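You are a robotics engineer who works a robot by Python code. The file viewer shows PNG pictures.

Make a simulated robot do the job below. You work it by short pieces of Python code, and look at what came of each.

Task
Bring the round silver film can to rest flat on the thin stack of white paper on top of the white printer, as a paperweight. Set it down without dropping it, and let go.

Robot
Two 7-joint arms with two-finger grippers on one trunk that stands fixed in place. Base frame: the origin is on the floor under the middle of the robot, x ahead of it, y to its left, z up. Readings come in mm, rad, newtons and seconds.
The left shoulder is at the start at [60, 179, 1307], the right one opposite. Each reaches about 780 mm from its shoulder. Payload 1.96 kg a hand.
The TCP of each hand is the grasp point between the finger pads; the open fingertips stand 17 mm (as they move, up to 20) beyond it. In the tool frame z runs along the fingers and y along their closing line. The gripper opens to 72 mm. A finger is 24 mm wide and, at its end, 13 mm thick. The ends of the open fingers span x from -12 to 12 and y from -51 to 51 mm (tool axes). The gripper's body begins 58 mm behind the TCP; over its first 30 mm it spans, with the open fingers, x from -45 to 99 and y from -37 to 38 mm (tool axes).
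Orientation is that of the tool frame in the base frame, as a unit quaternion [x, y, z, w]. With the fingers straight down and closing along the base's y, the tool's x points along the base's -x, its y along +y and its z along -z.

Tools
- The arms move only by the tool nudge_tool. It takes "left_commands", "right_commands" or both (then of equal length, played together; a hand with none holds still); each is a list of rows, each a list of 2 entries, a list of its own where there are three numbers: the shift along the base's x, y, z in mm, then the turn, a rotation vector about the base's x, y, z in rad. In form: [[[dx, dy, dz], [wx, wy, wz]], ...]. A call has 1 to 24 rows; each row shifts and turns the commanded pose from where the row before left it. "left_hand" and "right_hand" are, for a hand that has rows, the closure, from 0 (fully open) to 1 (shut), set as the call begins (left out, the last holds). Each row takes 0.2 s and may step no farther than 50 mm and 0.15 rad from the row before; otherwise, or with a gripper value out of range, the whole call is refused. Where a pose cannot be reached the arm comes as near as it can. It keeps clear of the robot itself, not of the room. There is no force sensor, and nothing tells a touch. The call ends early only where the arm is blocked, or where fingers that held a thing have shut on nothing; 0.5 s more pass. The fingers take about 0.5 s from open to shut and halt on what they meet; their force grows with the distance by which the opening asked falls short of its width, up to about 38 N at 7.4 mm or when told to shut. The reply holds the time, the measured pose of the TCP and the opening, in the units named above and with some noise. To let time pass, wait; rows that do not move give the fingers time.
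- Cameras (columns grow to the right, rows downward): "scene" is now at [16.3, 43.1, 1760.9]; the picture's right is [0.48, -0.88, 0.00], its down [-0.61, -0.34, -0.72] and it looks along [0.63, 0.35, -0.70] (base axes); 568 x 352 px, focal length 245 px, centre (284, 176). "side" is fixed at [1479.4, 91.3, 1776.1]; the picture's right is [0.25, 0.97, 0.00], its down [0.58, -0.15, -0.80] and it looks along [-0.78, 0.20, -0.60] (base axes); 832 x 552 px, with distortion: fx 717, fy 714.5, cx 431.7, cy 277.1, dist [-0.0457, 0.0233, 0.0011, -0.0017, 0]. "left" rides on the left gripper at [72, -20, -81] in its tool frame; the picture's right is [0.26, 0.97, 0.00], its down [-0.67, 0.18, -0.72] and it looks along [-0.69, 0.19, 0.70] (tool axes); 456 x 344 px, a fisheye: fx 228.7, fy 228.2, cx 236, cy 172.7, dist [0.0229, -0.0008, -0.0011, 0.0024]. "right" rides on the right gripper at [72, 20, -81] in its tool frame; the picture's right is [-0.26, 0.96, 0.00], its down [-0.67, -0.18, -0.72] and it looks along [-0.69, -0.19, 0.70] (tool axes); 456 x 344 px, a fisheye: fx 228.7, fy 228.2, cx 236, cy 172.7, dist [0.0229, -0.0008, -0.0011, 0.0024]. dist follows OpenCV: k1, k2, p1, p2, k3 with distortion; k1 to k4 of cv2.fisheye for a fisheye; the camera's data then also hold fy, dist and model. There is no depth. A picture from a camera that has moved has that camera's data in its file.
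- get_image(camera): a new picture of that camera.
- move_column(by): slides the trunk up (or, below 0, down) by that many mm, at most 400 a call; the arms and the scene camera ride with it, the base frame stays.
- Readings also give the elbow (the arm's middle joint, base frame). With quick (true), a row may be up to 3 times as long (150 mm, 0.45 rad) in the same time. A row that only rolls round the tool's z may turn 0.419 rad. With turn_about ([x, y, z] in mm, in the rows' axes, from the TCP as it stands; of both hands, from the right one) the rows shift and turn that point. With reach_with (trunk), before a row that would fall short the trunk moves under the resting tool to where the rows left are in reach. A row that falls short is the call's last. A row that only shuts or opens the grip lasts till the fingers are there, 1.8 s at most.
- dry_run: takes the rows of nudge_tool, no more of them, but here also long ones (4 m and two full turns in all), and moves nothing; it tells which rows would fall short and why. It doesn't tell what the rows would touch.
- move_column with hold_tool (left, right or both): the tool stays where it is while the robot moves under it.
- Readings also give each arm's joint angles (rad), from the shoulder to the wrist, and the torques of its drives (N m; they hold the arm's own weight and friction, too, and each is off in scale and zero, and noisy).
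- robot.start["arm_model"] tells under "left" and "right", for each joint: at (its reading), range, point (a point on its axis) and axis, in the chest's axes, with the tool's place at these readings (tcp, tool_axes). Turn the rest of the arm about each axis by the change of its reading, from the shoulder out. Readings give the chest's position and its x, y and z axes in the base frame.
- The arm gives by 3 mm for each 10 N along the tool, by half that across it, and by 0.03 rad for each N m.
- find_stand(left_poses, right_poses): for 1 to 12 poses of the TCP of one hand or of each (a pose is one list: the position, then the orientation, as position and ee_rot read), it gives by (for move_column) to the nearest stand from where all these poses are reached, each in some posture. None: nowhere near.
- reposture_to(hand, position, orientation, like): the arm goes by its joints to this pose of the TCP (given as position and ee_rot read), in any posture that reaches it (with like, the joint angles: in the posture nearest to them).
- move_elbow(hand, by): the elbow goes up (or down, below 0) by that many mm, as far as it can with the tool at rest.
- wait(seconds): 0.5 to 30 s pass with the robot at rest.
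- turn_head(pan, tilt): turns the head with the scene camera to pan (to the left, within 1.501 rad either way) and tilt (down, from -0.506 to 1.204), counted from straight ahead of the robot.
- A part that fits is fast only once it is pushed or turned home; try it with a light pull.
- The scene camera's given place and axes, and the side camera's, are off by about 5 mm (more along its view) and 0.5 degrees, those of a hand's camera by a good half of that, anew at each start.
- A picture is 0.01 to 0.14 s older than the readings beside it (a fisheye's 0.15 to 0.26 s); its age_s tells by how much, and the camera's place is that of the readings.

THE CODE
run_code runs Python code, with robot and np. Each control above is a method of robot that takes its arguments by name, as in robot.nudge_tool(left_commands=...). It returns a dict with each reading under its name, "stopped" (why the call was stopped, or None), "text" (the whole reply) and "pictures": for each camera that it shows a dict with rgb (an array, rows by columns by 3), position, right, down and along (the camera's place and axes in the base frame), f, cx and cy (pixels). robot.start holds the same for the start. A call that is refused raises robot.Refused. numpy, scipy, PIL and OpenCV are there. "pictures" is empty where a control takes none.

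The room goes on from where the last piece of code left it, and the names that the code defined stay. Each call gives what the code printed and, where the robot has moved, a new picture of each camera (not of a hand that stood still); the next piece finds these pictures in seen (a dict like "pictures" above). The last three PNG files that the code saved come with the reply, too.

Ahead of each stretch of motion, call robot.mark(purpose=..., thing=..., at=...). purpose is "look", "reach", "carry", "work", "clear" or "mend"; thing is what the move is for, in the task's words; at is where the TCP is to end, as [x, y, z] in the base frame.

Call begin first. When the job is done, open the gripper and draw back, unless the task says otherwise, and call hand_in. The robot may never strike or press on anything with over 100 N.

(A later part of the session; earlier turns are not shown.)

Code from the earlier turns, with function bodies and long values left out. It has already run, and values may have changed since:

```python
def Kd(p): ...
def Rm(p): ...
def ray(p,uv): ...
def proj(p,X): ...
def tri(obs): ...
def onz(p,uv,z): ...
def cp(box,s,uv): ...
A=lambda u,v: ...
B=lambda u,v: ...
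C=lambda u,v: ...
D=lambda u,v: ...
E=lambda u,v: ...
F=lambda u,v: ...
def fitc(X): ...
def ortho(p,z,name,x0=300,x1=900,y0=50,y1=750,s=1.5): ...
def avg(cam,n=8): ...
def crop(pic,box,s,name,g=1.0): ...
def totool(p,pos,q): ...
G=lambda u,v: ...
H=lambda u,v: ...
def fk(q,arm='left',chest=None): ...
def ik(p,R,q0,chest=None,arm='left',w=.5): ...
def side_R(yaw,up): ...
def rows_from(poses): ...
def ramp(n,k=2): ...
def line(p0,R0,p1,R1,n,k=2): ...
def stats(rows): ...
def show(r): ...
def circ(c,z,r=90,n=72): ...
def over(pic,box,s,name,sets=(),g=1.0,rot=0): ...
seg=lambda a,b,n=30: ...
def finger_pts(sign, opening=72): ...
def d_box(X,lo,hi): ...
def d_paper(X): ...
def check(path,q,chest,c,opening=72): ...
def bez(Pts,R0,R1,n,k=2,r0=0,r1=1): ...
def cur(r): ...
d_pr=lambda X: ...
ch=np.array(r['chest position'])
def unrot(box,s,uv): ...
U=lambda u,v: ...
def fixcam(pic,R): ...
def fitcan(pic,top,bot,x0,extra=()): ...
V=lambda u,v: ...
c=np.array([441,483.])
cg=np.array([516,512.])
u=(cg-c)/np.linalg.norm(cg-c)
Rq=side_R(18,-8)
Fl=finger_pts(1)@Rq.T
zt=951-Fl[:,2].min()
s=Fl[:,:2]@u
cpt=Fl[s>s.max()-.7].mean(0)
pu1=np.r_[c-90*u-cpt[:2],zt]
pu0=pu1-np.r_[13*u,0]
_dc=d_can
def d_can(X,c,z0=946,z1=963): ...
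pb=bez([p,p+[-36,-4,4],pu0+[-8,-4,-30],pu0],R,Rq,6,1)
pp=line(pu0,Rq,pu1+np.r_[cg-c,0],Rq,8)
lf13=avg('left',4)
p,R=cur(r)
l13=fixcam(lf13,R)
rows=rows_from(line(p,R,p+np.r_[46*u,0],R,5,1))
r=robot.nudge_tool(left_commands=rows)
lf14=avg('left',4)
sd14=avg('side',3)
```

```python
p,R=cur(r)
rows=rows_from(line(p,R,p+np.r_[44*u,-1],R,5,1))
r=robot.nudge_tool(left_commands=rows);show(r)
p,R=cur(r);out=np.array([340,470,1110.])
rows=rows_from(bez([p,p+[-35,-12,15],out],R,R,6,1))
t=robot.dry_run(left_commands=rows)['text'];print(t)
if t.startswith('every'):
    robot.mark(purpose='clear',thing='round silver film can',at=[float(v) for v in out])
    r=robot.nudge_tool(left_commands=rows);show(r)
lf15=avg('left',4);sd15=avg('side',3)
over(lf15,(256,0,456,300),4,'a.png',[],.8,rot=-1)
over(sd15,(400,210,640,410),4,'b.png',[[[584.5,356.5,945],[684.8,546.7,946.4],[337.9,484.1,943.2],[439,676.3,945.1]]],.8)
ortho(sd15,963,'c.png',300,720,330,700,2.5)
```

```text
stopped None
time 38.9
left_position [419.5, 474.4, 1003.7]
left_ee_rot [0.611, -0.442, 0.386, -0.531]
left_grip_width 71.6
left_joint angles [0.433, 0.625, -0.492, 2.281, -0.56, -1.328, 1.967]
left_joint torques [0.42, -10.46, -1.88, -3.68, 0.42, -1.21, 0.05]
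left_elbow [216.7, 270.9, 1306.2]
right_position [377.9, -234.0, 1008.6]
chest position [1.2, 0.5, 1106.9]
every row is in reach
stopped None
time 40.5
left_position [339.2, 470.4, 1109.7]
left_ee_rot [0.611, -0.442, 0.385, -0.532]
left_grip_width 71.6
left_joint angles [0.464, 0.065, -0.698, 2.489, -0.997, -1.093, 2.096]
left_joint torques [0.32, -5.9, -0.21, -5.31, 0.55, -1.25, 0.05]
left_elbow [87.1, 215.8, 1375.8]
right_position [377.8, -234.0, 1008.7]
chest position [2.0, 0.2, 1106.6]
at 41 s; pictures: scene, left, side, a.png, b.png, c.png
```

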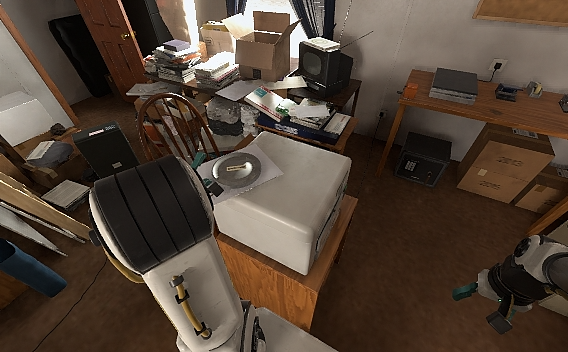

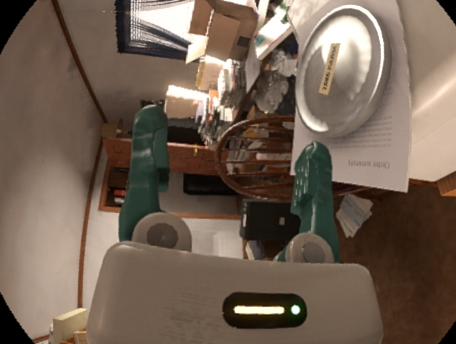

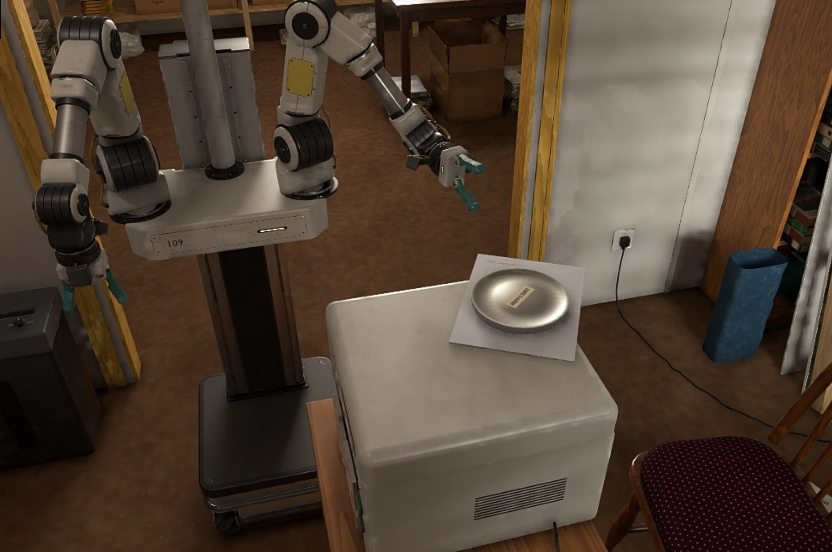

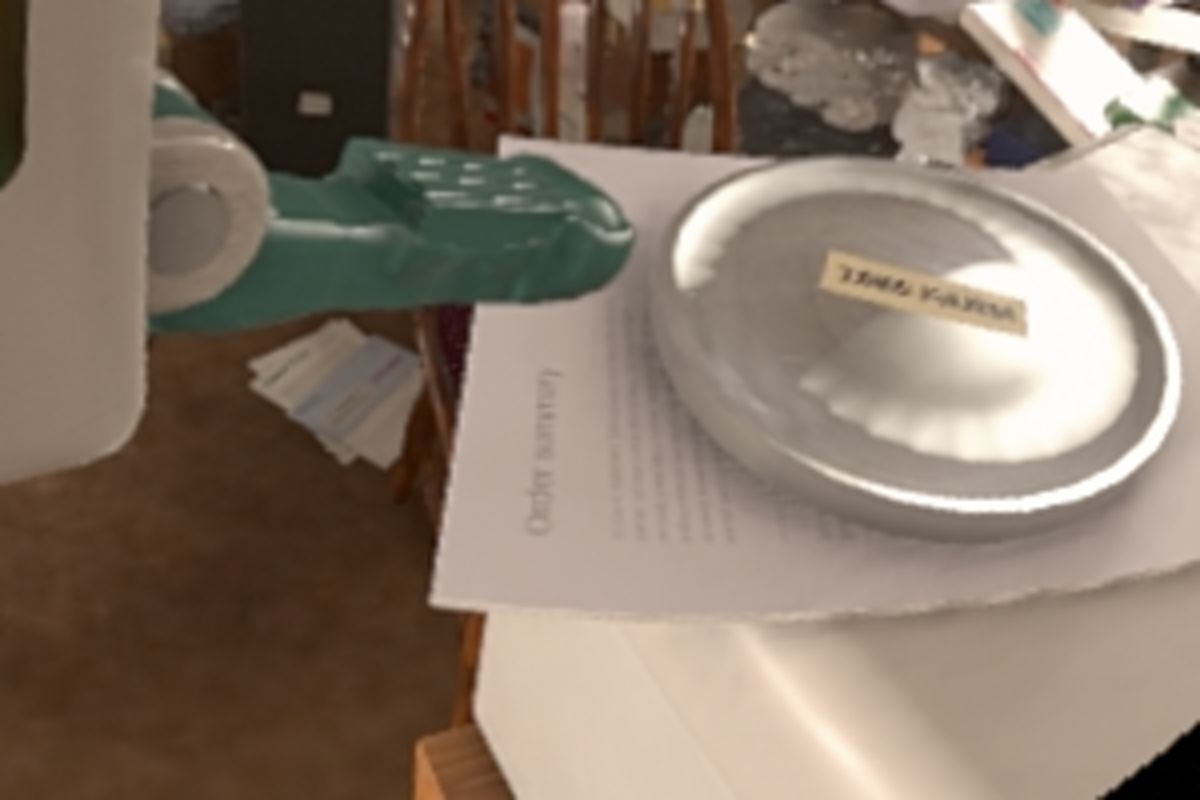

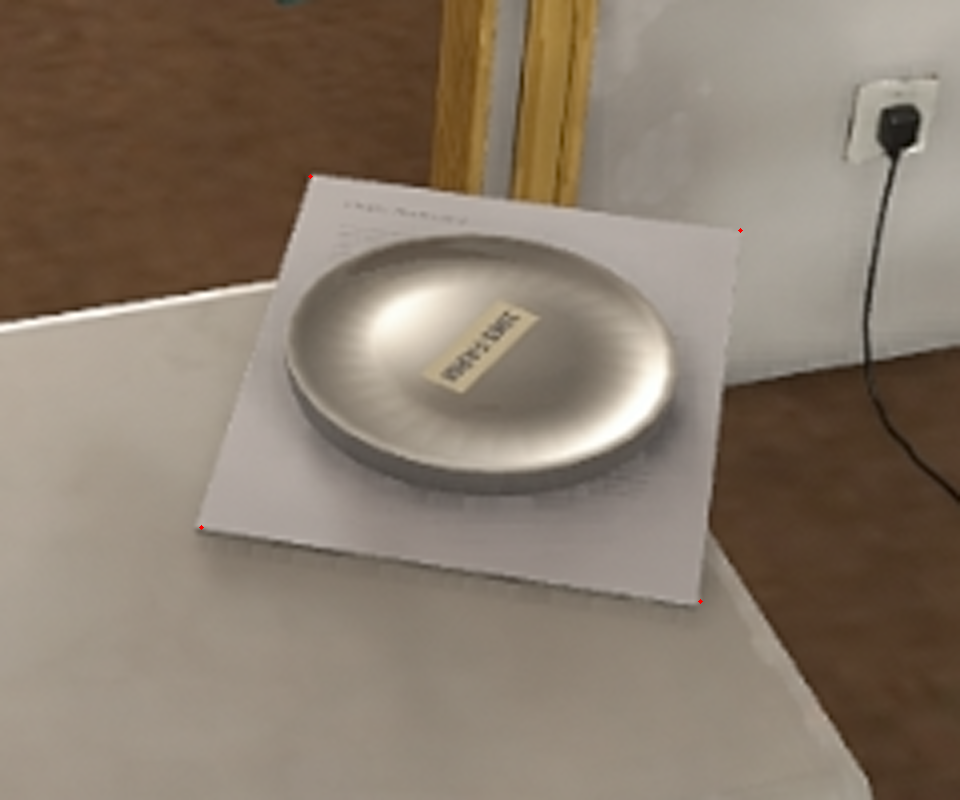

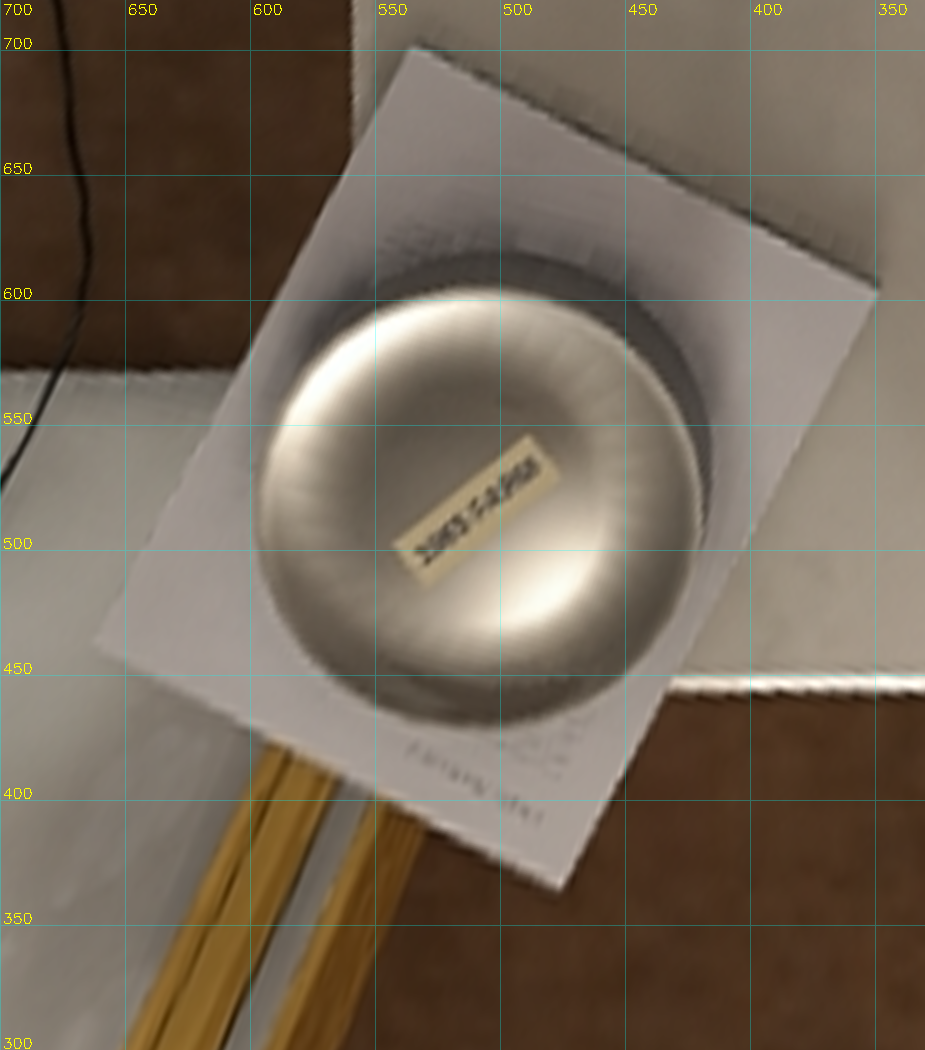

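Request:
hand_in()

```text
Handed in.
```

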